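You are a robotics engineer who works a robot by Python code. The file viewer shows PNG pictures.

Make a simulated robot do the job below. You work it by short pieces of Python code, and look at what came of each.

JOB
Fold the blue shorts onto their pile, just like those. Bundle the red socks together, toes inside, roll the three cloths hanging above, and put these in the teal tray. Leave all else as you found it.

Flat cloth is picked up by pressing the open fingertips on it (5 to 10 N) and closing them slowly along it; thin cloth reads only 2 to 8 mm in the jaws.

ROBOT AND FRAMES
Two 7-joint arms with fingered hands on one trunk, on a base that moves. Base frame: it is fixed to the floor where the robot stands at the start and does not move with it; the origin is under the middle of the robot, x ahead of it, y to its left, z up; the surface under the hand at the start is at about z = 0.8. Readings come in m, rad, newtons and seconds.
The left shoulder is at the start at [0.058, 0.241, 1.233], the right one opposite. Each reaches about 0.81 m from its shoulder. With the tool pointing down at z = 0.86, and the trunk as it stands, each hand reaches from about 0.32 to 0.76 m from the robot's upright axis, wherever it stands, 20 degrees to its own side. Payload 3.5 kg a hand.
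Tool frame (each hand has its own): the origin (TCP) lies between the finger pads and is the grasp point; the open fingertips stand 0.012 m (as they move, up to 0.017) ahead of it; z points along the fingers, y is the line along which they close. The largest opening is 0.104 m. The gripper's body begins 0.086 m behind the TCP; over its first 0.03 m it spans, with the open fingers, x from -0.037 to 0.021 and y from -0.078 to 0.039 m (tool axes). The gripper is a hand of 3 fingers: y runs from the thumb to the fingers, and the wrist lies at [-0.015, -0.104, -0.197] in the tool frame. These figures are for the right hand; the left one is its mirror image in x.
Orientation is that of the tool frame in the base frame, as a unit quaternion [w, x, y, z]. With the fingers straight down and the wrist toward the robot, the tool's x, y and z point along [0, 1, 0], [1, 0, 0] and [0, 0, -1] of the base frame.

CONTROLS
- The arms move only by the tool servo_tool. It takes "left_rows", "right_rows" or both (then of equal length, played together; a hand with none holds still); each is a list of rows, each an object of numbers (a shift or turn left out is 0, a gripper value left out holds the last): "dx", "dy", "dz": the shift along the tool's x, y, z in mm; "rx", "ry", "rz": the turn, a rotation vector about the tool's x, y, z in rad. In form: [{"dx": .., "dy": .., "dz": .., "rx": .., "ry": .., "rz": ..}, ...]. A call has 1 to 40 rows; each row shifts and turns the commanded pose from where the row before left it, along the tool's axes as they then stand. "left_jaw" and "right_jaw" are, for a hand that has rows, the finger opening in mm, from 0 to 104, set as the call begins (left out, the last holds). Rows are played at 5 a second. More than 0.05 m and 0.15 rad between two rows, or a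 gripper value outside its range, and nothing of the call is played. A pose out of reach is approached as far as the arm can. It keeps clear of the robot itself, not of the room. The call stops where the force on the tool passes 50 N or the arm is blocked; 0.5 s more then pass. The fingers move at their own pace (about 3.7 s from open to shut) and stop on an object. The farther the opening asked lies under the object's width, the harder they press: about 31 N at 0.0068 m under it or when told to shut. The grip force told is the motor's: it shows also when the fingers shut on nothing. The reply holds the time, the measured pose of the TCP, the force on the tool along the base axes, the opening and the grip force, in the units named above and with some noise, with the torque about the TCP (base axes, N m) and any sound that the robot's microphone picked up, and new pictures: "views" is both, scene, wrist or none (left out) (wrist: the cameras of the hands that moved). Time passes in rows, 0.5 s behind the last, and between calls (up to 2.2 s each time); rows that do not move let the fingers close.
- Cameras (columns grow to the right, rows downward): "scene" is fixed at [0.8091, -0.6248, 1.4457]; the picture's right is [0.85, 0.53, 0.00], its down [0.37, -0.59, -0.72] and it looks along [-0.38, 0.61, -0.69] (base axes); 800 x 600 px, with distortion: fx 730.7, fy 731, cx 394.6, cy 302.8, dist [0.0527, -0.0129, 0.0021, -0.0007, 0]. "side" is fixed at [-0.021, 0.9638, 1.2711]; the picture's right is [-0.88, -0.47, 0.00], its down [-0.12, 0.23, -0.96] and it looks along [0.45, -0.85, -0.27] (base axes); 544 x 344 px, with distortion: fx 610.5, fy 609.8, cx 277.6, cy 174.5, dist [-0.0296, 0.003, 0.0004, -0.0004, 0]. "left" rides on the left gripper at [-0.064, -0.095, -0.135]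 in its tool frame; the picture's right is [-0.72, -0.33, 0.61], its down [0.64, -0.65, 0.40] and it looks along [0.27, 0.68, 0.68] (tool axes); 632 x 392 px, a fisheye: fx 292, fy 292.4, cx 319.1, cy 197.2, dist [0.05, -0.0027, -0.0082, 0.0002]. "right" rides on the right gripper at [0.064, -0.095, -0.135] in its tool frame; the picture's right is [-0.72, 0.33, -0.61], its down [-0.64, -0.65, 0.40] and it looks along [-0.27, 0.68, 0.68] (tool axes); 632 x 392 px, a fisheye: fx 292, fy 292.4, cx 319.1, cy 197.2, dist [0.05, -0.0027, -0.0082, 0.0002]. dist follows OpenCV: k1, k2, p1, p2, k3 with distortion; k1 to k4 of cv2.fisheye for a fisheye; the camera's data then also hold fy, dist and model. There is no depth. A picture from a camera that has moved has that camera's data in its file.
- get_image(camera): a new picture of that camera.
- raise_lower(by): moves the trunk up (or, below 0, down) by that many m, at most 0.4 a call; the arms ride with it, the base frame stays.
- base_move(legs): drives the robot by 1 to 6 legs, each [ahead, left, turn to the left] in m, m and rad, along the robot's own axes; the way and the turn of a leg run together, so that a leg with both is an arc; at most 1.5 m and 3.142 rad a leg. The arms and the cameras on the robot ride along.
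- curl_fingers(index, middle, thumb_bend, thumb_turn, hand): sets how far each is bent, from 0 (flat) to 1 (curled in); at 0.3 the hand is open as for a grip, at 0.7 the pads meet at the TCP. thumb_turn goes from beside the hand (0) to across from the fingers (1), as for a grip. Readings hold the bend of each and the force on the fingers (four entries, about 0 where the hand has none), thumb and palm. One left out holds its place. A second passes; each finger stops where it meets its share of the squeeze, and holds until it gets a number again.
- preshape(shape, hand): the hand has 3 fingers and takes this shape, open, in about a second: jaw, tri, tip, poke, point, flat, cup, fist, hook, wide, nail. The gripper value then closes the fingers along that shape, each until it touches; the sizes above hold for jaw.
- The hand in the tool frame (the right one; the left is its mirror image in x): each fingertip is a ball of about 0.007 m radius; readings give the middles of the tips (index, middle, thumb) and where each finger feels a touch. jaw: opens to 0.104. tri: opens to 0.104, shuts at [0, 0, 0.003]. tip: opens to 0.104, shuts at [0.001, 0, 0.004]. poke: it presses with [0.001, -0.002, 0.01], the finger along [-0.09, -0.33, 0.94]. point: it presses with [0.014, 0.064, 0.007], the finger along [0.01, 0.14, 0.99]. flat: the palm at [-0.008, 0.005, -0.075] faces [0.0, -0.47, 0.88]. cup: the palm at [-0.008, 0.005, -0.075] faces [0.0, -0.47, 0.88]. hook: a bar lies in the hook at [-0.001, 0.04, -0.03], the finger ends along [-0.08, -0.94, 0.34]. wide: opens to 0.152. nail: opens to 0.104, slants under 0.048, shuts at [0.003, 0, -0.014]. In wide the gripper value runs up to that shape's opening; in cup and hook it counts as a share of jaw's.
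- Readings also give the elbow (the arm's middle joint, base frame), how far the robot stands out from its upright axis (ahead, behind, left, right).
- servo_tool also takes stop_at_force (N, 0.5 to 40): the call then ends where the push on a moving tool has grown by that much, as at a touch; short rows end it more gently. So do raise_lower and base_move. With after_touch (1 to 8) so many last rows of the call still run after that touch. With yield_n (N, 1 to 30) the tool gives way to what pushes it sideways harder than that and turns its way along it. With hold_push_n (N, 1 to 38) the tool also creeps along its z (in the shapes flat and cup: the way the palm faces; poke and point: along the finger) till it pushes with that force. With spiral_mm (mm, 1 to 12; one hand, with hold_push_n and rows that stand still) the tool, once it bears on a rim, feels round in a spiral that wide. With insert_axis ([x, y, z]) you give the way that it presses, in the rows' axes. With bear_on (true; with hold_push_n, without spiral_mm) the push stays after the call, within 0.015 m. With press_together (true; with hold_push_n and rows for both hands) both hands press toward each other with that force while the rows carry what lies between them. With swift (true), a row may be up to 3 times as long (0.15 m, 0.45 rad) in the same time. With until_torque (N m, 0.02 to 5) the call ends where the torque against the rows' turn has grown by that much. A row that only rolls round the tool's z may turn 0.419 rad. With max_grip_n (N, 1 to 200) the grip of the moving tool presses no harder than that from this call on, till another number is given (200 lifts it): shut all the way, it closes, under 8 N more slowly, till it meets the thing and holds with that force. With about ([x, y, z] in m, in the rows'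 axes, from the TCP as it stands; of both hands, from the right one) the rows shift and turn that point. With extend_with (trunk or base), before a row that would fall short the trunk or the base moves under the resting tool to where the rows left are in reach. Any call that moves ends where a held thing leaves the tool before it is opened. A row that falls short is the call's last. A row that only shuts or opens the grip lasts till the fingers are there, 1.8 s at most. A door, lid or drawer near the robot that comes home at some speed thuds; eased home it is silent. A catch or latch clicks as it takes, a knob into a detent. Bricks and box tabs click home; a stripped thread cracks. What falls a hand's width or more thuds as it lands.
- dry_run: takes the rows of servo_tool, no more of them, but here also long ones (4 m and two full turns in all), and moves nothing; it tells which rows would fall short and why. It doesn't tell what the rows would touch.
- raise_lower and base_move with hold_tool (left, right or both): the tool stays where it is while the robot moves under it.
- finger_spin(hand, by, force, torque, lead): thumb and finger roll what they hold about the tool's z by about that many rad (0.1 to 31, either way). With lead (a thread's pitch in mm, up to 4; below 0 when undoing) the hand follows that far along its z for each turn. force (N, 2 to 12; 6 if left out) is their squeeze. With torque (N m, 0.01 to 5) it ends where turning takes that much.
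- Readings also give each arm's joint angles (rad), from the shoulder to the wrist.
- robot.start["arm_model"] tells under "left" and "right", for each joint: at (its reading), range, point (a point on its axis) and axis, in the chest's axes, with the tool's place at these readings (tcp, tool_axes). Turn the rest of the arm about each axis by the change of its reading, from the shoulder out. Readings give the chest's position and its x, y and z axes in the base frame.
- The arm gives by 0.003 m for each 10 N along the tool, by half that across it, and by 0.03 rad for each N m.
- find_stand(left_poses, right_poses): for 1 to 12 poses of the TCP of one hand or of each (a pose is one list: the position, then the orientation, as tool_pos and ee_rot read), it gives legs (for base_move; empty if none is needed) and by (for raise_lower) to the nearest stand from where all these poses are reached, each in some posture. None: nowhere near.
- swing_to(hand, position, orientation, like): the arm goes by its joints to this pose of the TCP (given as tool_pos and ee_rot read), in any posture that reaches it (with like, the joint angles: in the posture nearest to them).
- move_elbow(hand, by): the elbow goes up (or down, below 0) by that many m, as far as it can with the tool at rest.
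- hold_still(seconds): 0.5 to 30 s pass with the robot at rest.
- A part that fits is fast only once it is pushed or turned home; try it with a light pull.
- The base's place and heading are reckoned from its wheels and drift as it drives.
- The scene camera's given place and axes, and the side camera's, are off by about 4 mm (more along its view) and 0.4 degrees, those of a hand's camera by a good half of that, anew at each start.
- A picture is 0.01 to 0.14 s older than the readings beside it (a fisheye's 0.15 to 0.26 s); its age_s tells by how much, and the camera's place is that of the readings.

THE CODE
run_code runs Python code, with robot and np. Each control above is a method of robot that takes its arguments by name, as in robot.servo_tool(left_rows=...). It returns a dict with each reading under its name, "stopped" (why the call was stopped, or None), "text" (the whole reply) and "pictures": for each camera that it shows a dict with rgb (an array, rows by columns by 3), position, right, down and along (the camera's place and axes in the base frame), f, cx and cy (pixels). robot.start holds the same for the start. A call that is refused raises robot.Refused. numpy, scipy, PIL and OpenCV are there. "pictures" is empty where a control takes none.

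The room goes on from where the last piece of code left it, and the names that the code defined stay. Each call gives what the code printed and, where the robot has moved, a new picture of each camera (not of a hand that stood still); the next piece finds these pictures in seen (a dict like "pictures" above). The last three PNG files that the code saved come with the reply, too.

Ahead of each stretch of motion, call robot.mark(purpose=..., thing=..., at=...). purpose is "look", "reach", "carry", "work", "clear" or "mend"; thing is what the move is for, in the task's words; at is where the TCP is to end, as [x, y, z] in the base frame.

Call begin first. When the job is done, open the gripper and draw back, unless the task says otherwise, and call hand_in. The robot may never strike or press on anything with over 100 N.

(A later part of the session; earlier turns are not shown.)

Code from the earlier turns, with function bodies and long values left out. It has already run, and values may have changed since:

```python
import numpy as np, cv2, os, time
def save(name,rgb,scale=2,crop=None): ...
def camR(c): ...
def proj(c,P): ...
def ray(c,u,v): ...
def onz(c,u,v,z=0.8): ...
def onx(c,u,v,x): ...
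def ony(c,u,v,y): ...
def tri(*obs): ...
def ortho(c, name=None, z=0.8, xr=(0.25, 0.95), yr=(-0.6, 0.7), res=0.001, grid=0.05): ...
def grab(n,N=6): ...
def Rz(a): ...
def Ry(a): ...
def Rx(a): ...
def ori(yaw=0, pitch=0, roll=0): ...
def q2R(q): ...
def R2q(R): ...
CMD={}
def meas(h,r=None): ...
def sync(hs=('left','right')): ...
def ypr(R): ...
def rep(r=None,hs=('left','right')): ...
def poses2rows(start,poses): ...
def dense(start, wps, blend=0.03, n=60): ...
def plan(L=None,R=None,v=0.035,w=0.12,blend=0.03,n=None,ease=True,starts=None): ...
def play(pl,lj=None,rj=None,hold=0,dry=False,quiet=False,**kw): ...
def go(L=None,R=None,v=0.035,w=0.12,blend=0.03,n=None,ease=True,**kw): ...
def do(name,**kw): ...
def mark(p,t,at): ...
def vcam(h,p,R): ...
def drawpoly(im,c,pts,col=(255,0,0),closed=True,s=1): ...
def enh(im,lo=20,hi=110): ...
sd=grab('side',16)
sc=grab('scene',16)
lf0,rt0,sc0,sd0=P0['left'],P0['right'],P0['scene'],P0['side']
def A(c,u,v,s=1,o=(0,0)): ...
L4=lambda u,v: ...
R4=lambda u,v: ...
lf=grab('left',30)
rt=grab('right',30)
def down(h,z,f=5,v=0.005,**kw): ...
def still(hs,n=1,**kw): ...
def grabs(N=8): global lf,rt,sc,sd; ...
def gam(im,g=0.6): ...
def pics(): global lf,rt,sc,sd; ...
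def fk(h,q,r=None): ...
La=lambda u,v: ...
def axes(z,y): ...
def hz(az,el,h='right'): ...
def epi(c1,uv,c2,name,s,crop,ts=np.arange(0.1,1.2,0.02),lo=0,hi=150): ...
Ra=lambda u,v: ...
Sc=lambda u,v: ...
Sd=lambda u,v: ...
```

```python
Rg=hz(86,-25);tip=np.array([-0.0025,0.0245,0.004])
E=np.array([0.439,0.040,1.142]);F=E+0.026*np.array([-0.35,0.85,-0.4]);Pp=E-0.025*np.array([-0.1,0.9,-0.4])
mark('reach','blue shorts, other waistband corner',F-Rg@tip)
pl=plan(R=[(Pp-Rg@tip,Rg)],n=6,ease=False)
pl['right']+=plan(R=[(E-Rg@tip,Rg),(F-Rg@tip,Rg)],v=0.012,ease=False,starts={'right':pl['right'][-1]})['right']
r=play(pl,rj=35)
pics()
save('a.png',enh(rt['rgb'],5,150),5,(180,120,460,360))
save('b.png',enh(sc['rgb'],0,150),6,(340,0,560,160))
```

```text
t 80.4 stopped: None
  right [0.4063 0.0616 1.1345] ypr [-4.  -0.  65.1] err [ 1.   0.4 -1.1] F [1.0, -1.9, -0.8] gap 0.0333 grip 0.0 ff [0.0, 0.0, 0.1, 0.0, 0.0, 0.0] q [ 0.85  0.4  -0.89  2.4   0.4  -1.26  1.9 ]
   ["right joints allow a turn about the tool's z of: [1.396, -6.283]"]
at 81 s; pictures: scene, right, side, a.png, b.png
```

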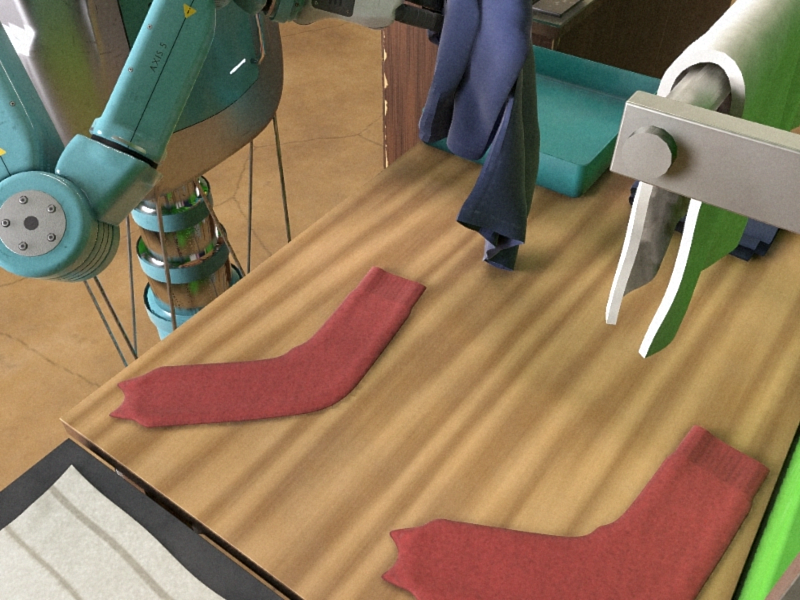

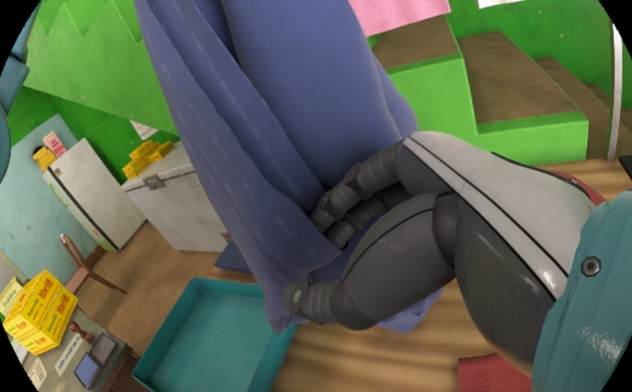

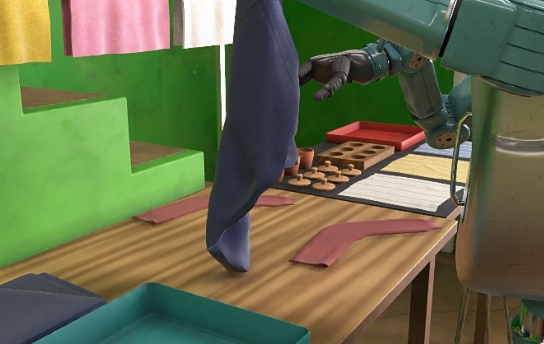

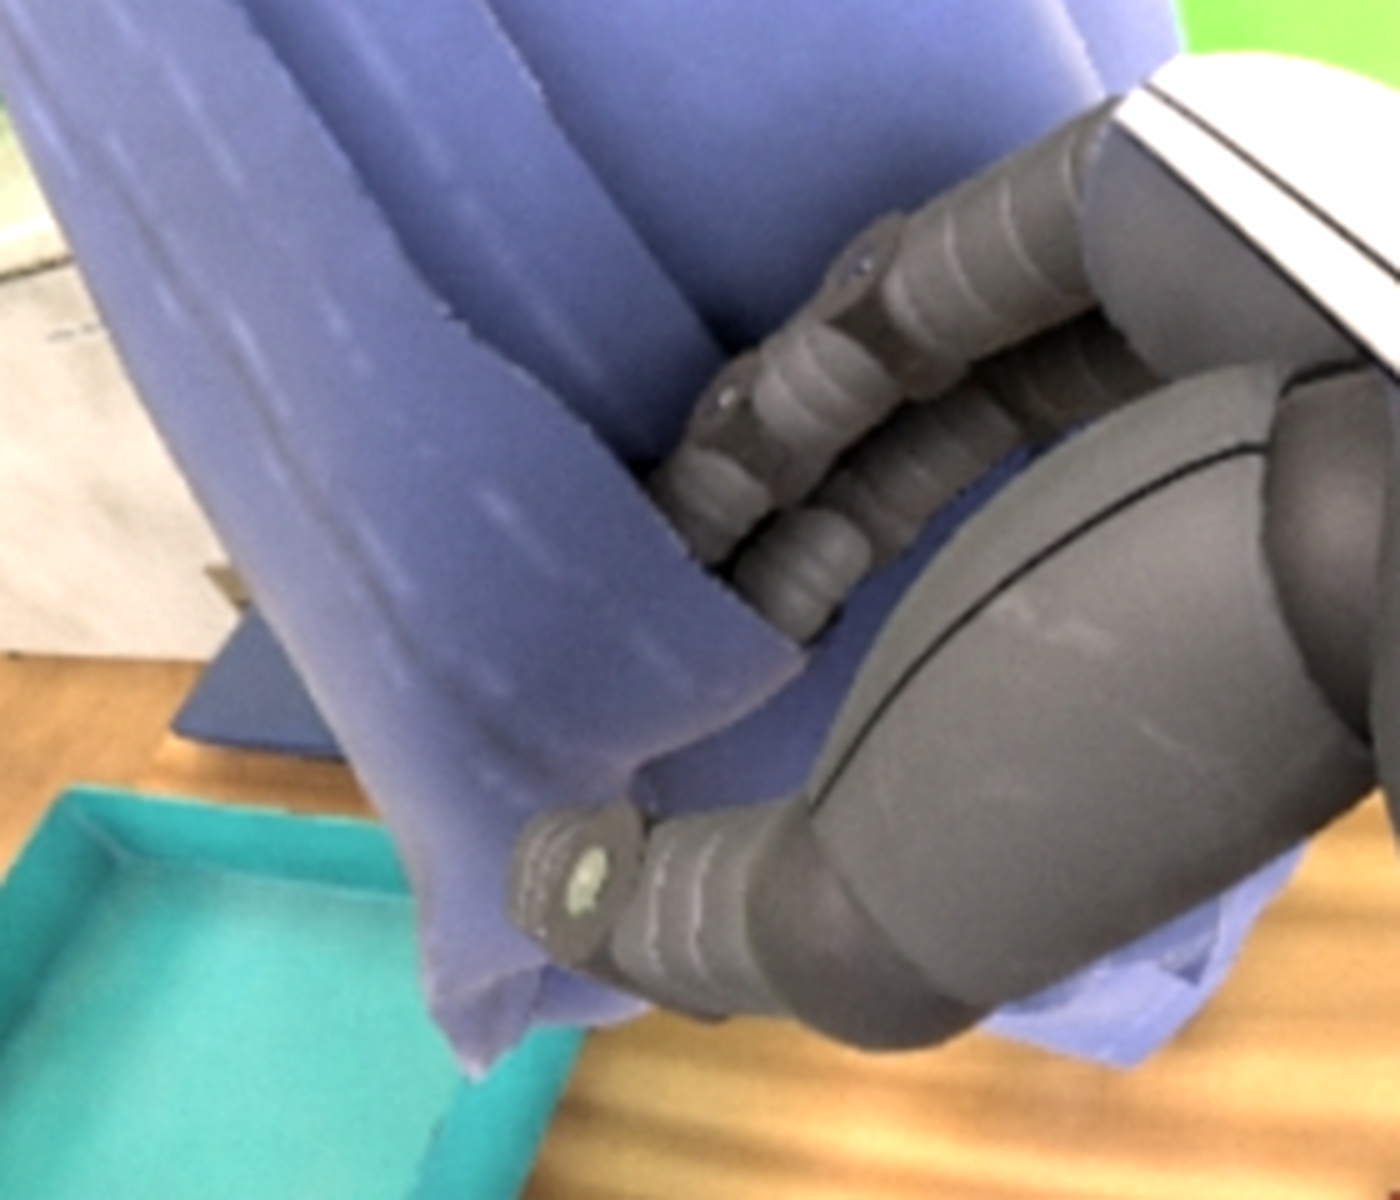

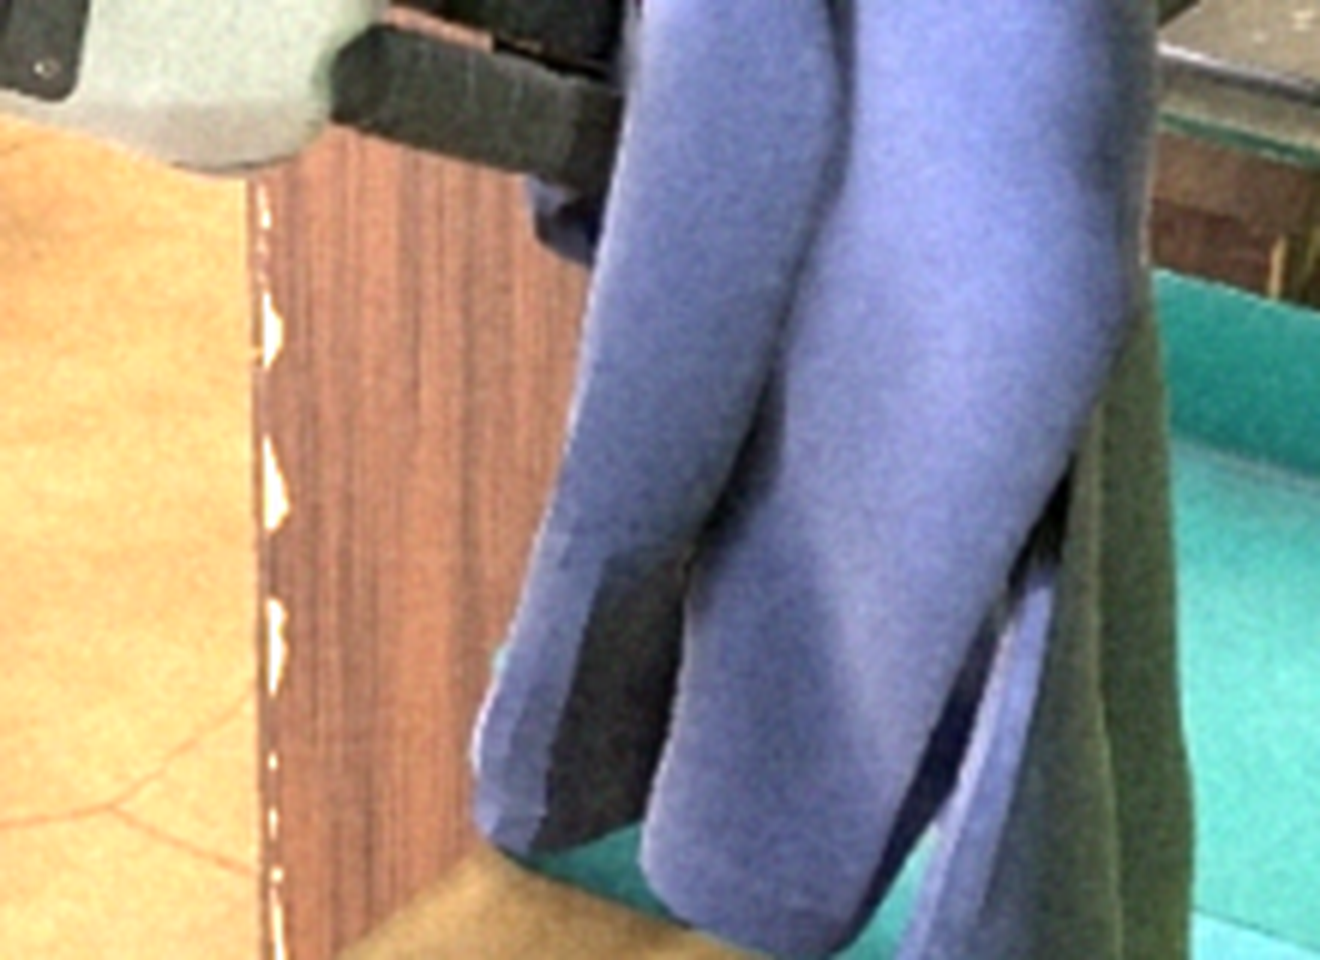

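```python
p,R=CMD['right']
r=go(R=[(p+np.array([-0.022,0.03,-0.004]),R)],n=2,ease=False)
pics()
save('a.png',enh(rt['rgb'],5,150),5,(180,120,460,360))
save('c.png',enh(sd['rgb'],10,130),7,(220,0,380,160))
```

```text
t 83.5 stopped: None
  right [0.3843 0.0915 1.131 ] ypr [-4.  -0.  65.1] err [ 1.   0.3 -0.6] F [0.9, -2.0, -0.8] gap 0.0333 grip 0.2 ff [0.1, 0.0, 0.0, 0.0, 0.0, 0.0] q [ 0.84  0.29 -0.97  2.41  0.28 -1.35  1.93]
   ["right joints allow a turn about the tool's z of: [1.222, -6.109]"]
at 84 s; pictures: scene, right, side, a.png, c.png
```

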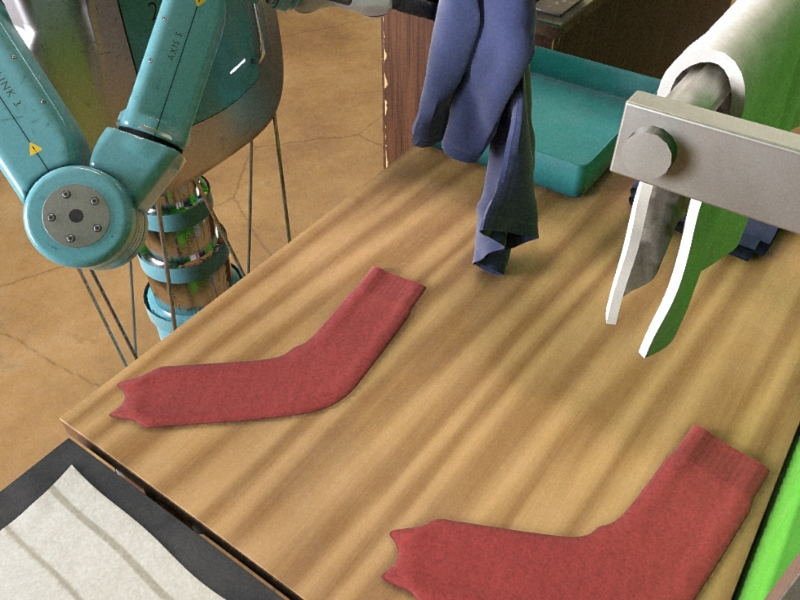

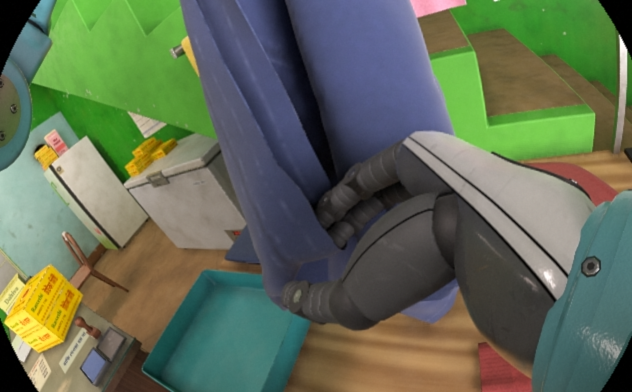

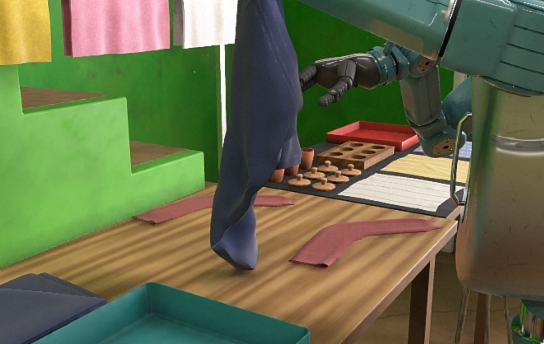

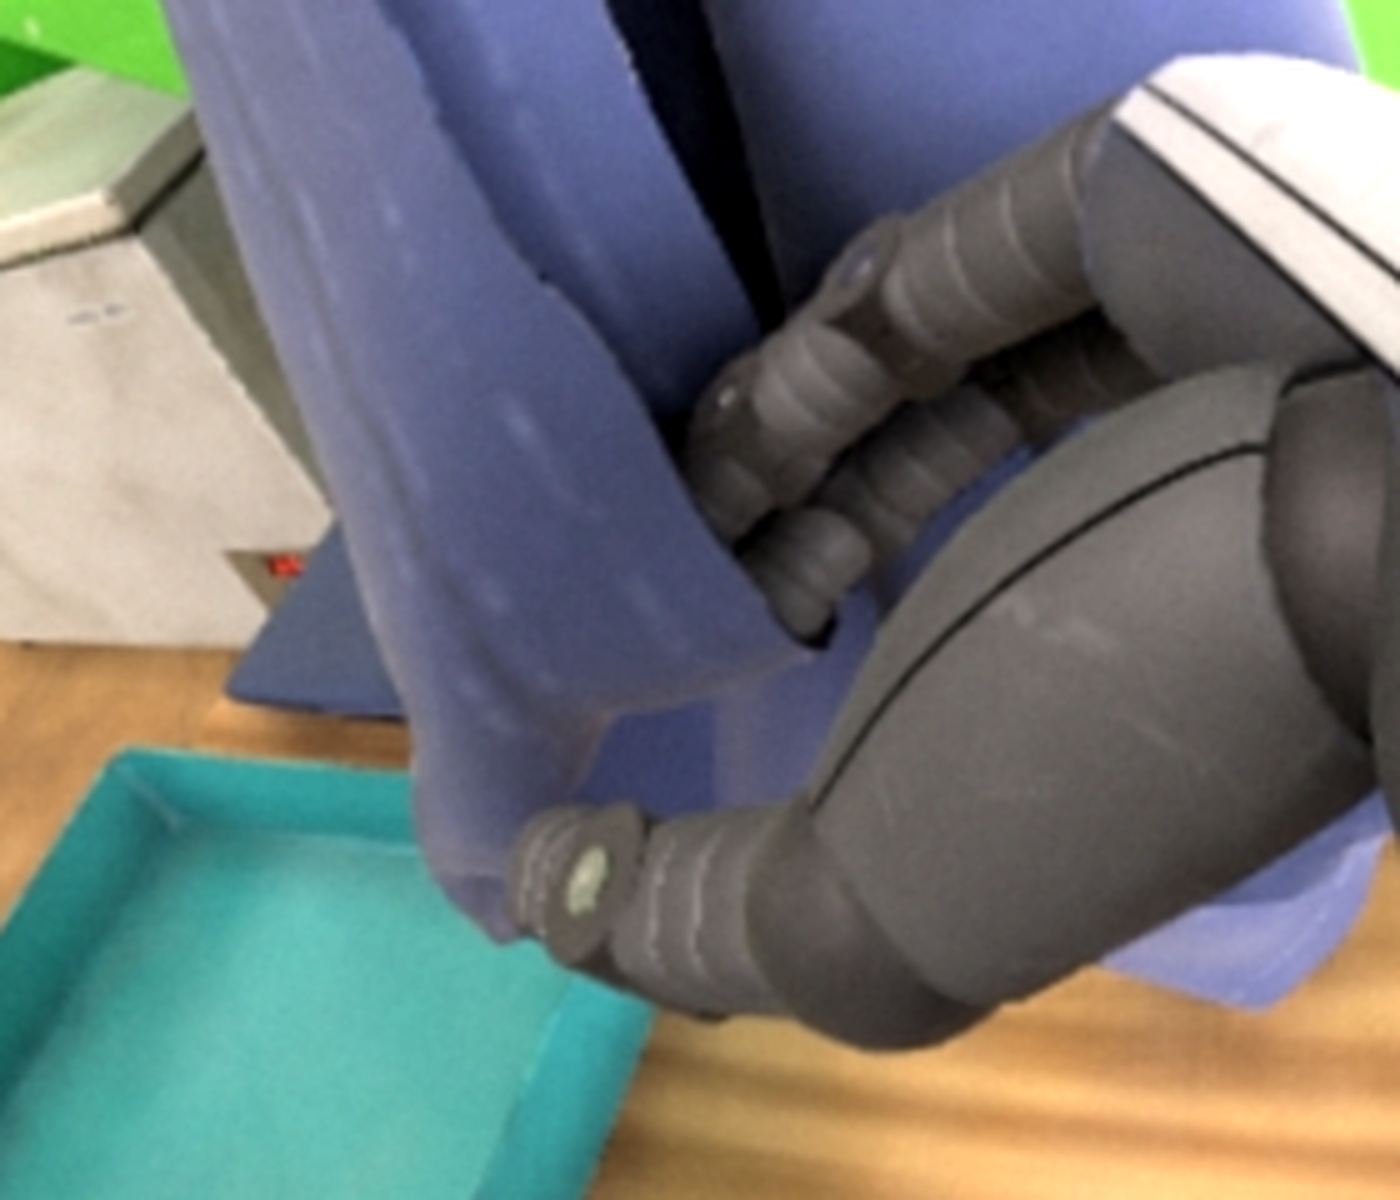

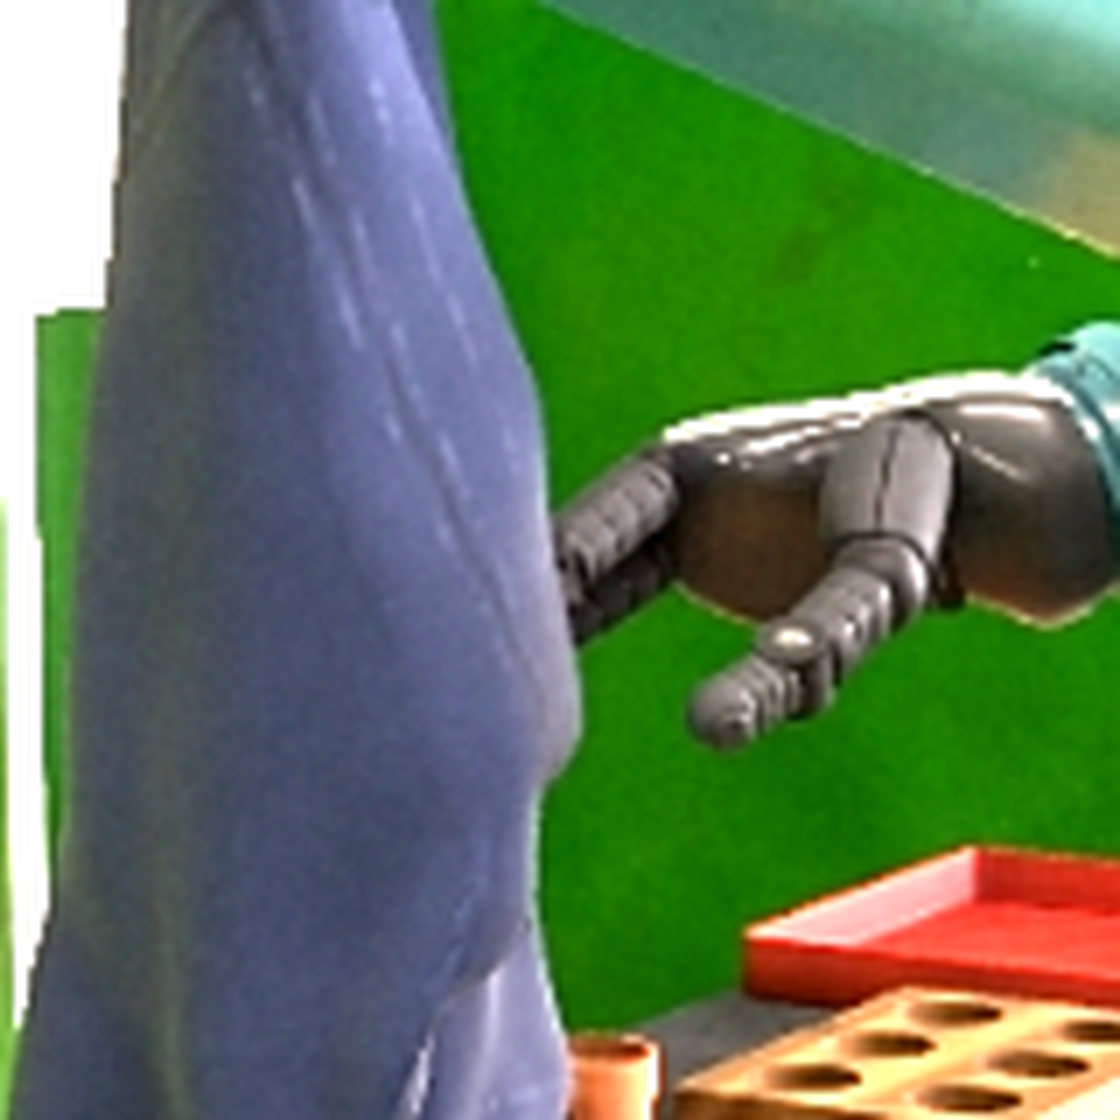

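```python
p,R=CMD['right']
r=go(R=[(p+np.array([0.004,0.02,-0.006]),hz(96,-25))],n=7,ease=False,rj=0,hold=2)
print(r['right_fingertips'])
pics()
save('a.png',enh(rt['rgb'],5,150),5,(180,120,460,360))
save('c.png',enh(sd['rgb'],10,130),7,(220,0,380,160))
```

```text
t 88.2 stopped: None
  right [0.3889 0.1104 1.1257] ypr [ 5.8  0.1 65.3] err [ 1.6 -0.8  0.1] F [1.8, -2.3, 2.3] gap 0.0 grip 31.0 ff [0.1, 0.1, 0.1, 0.1, 0.0, 0.1] q [ 0.89  0.32 -0.97  2.29  0.48 -1.13  1.81]
   ["right joints allow a turn about the tool's z of: [1.571, -6.283]"]
[[0.006, 0.0011, 0.0033], [-0.011, 0.0008, 0.0031], [-0.0012, -0.0079, 0.0031]]
at 88 s; pictures: scene, right, side, a.png, c.png
```

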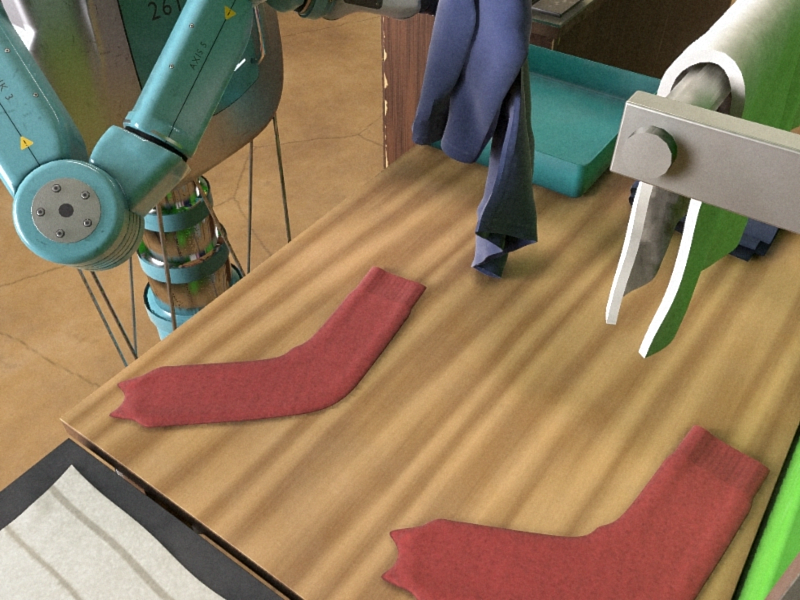

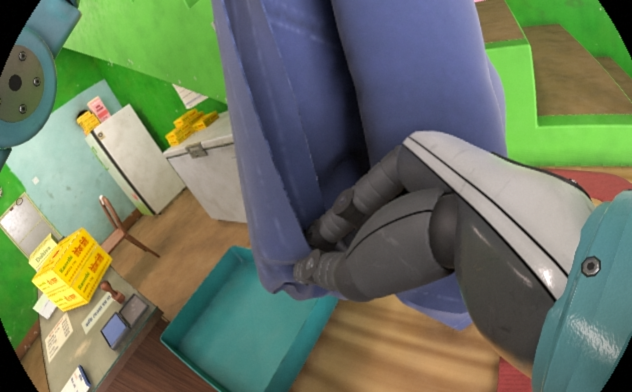

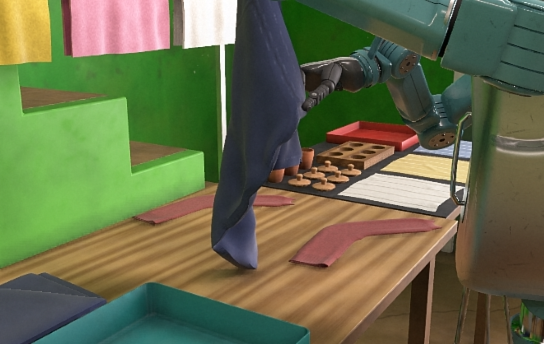

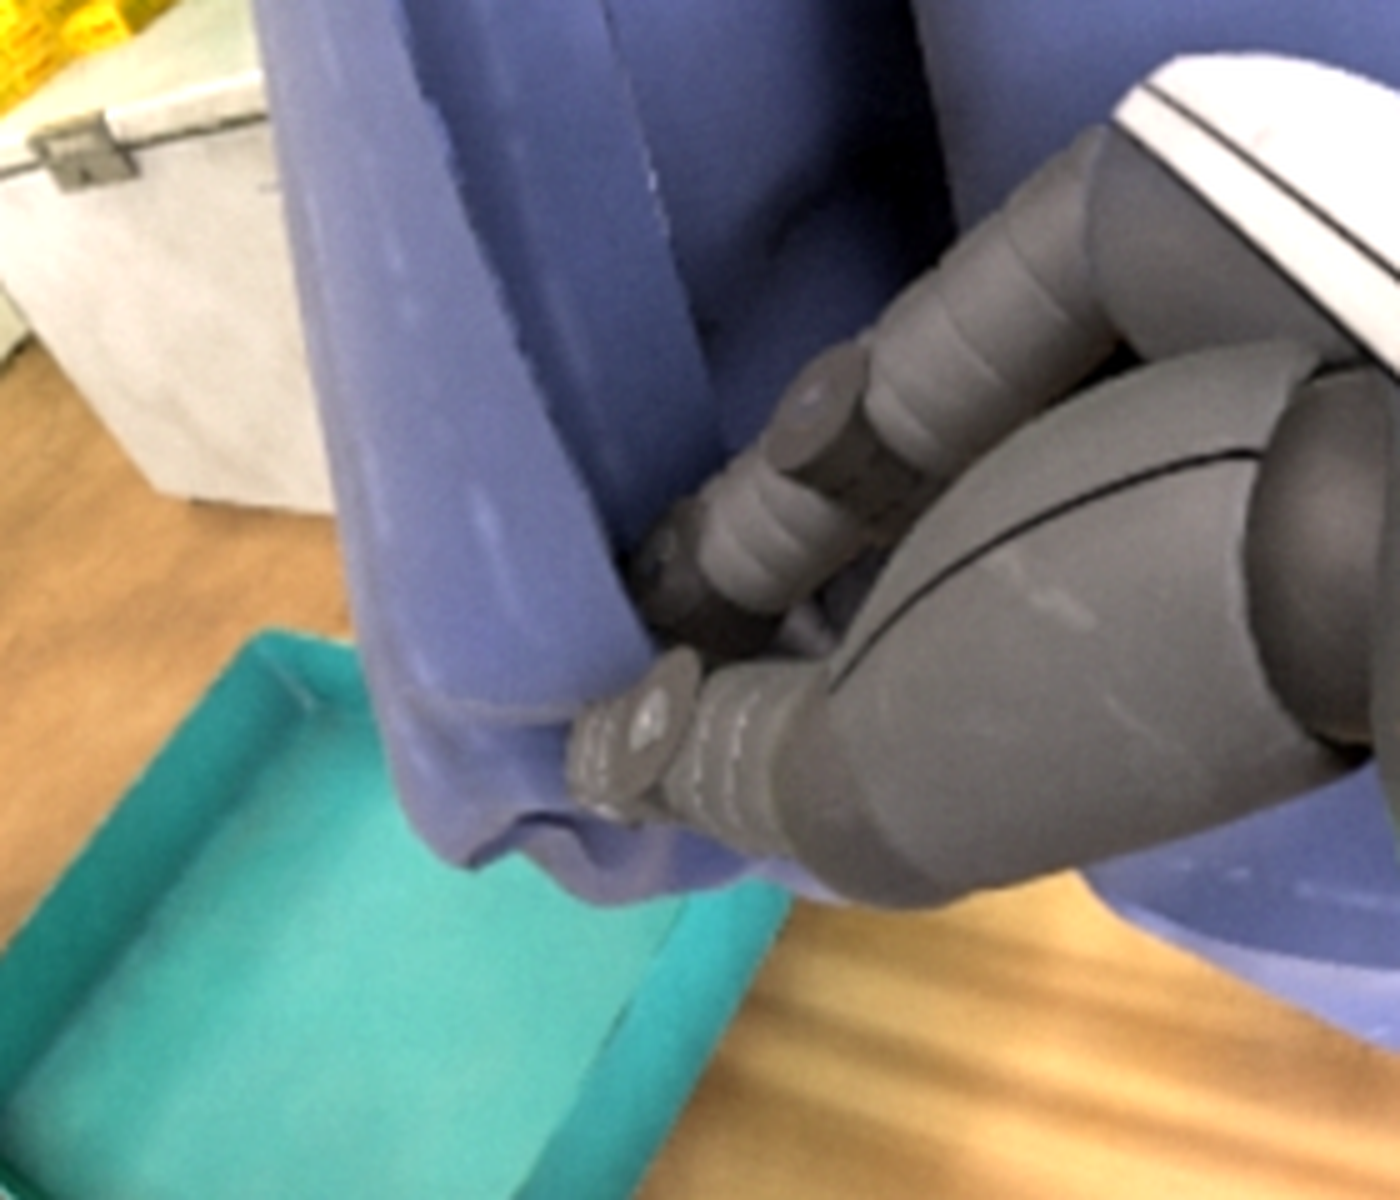

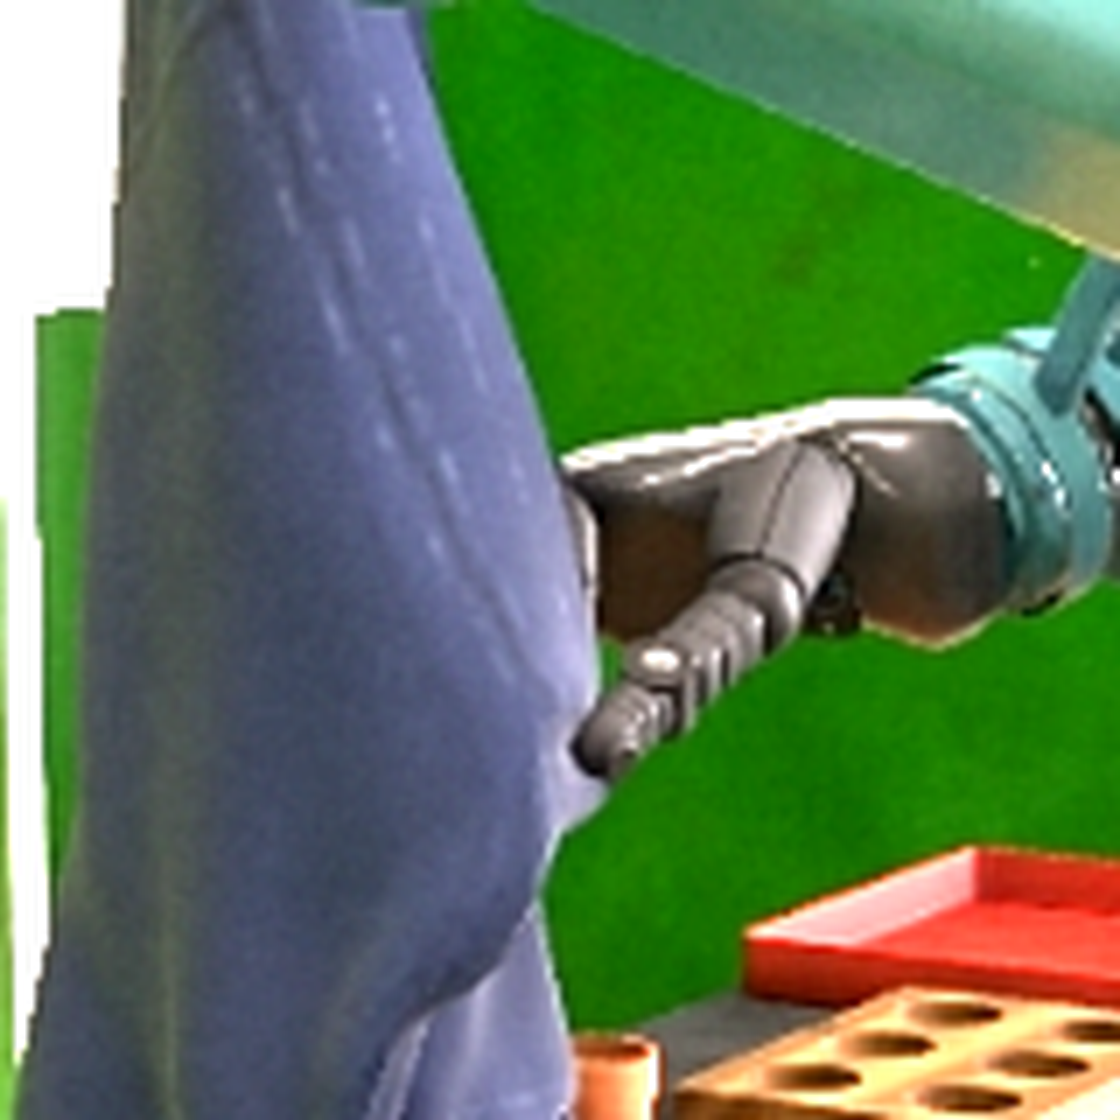

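```python
for y in (0.0,0.08,0.15): print('belly',[ony(sd0,u,v,y).round(3) for u,v in [(468,120),(465,200),(464,270),(480,290)]], 'handle',ony(sd,452,160,y).round(3))
print('table edge',[onz(sc0,u,v).round(3) for u,v in [(61,419),(230,289),(420,143)]])
def chk(L=None,R=None):
    r=robot.find_stand(**{k:[list(map(float,p))+R2q(Rr) for p,Rr in v] for k,v in (('left_poses',L),('right_poses',R)) if v})
    print(r.get('text'),{k:v for k,v in r.items() if k not in('text','pictures','stopped')})
for x,z,pt,ro in [(0.33,1.27,20,0),(0.33,1.27,20,30),(0.36,1.27,30,30),(0.79,0.83,0,0),(0.79,0.83,20,0),(0.76,0.83,0,0)]:
    print(x,z,pt,ro);chk([((x,0.165,z),ori(0,pt,-ro))],[((x,-0.165,z),ori(0,pt,ro))])
print('pile')
chk([((0.86,0.57,1.08),ori(0,80)),((0.64,0.58,0.85),ori(0,30))],[((0.86,0.34,1.08),ori(0,80)),((0.63,0.34,0.85),ori(0,30))])
chk([((0.91,0.57,0.86),ori(0,20))],[((0.90,0.41,0.86),ori(0,20))])
```

```text
belly [array([0.154, 0.   , 1.102]), array([0.148, 0.   , 0.973]), array([0.14 , 0.   , 0.852]), array([0.112, 0.   , 0.822])] handle [0.174 0.    1.036]
belly [array([0.14 , 0.08 , 1.116]), array([0.134, 0.08 , 0.997]), array([0.127, 0.08 , 0.887]), array([0.101, 0.08 , 0.86 ])] handle [0.158 0.08  1.055]
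belly [array([0.127, 0.15 , 1.128]), array([0.122, 0.15 , 1.019]), array([0.115, 0.15 , 0.917]), array([0.091, 0.15 , 0.892])] handle [0.144 0.15  1.072]
table edge [array([ 0.242, -0.4  ,  0.8  ]), array([ 0.257, -0.147,  0.8  ]), array([0.286, 0.289, 0.8  ])]
0.33 1.27 20 0
legs: []
by: -0.1 {'legs': [], 'by': -0.1}
0.33 1.27 20 30
legs: []
by: -0.1 {'legs': [], 'by': -0.1}
0.36 1.27 30 30
legs: []
by: -0.1 {'legs': [], 'by': -0.1}
0.79 0.83 0 0
legs: [[0.15, 0.0, 0.0]]
by: -0.1 {'legs': [[0.15, 0.0, 0.0]], 'by': -0.1}
0.79 0.83 20 0
legs: []
by: -0.3 {'legs': [], 'by': -0.3}
0.76 0.83 0 0
legs: [[0.15, 0.0, 0.0]]
by: -0.1 {'legs': [[0.15, 0.0, 0.0]], 'by': -0.1}
pile
legs: [[0.15, 0.375, 0.0]]
by: 0.0 {'legs': [[0.15, 0.375, 0.0]], 'by': 0.0}
legs: [[0.675, 0.75, 0.0], [0.0, 0.0, -1.047]]
by: 0.1 {'legs': [[0.675, 0.75, 0.0], [0.0, 0.0, -1.047]], 'by': 0.1}
at 91 s; pictures: scene, side
```

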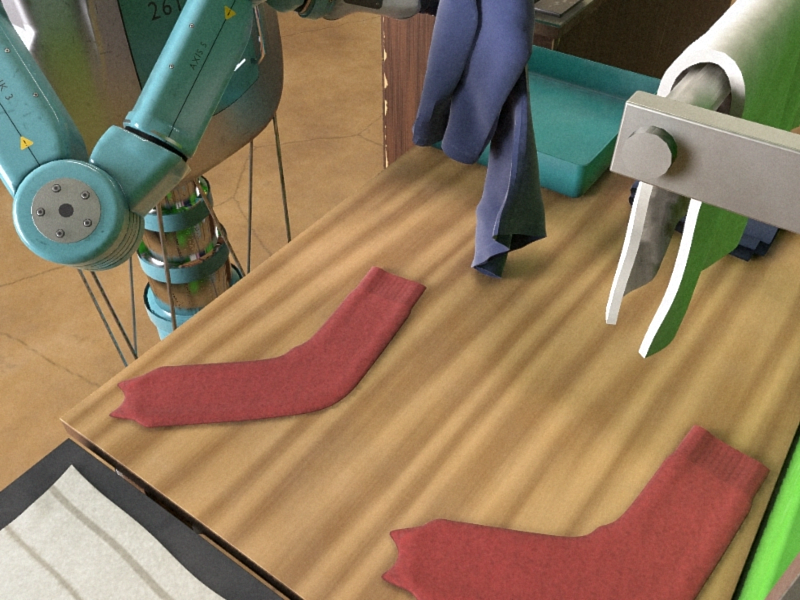

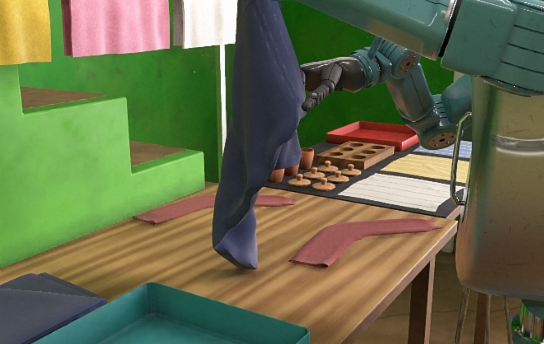

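```python
mark('work','blue shorts',(0.44,0.165,1.33))
pl=plan(L=[((0.47,0.14,1.42),ori(-50,25,10)),((0.44,0.165,1.33),ori(0,15,-20))],R=[((0.43,-0.06,1.21),ori(0,8,45)),((0.44,-0.165,1.33),ori(0,15,20))],v=0.03,w=0.11)
print([round(float(np.linalg.norm(a[0]-b[0])),3) for a,b in zip(pl['left'],pl['right'])])
rr=play(pl,dry=True)
if 'every row' in rr['text']:
    r=play(pl,hold=2)
```

```text
[0.336, 0.325, 0.315, 0.306, 0.299, 0.293, 0.288, 0.285, 0.283, 0.282, 0.283, 0.284, 0.284, 0.284, 0.283, 0.282, 0.283, 0.287, 0.293, 0.301, 0.311, 0.323, 0.33]
dry 23 every row is in reach
left fingertips at the last pose, as now bent (base frame): [[0.442, 0.156, 1.328], [0.441, 0.173, 1.322], [0.432, 0.162, 1.324]]
right fingertips at the last pose, as now bent (base frame): [[0.444, -0.158, 1.327], [0.443, -0.175, 1.322], [0.435, -0.165, 1.323]]
t 95.9 stopped: None
  left [0.4393 0.164  1.3292] ypr [  0.1  15.2 -19.8] err [-0.7 -1.  -0.8] F [0.9, -1.0, -0.5] gap 0.0 grip 31.1 ff [0.0, 0.0, 0.1, 0.1, 0.1, 0.0] q [ 1.94  0.86 -0.9   2.12  1.36 -1.7   1.37]
  right [ 0.4415 -0.1659  1.3281] ypr [-0.5 14.8 20.3] err [ 1.5 -0.9 -1.9] F [0.2, 0.9, -1.9] gap 0.0 grip 31.0 ff [0.0, 0.0, 0.1, 0.0, 0.1, 0.0] q [ 1.87  0.82 -0.81  2.11  1.33 -1.76  1.35]
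   ["left joints allow a turn about the tool's z of: [3.665, -2.443]", "right joints allow a turn about the tool's z of: [2.443, -3.491]"]
at 96 s; pictures: scene, right, left, side
```

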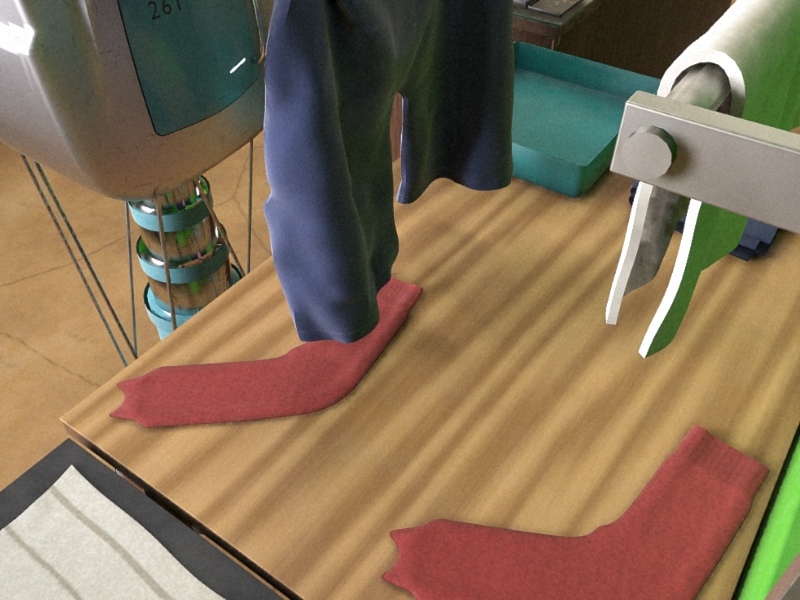

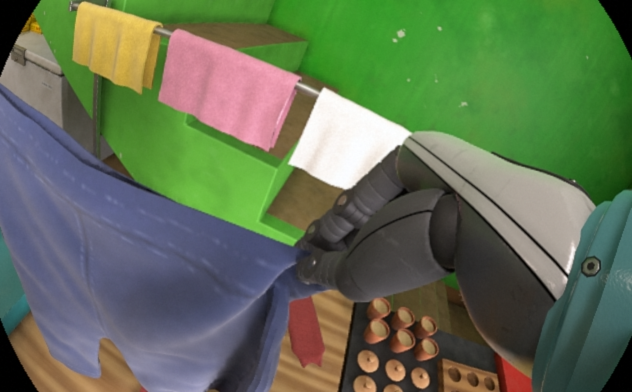

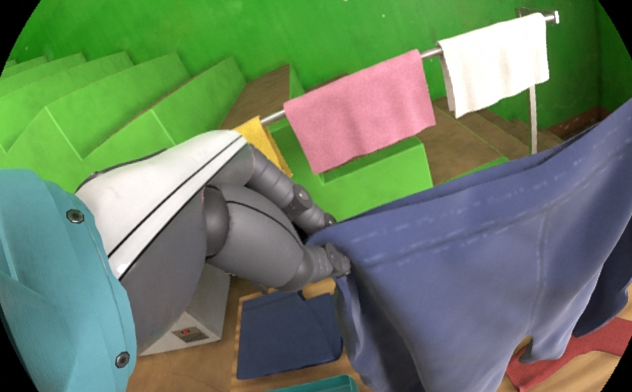

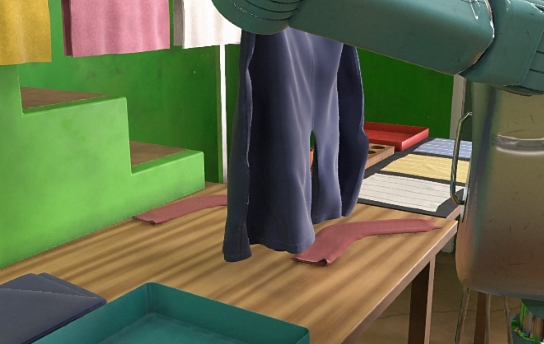

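```python
RAIL2=(seen['left'],seen['right'])
pics()
save('a.png',enh(sd['rgb'],10,140),5,(200,20,400,290))
save('b.png',enh(sc['rgb'],0,150),3.6,(240,0,540,370))
save('c.png',enh(lf['rgb'],10,190),4,(280,90,632,392))
```

```text
at 98 s; pictures: a.png, b.png, c.png
```

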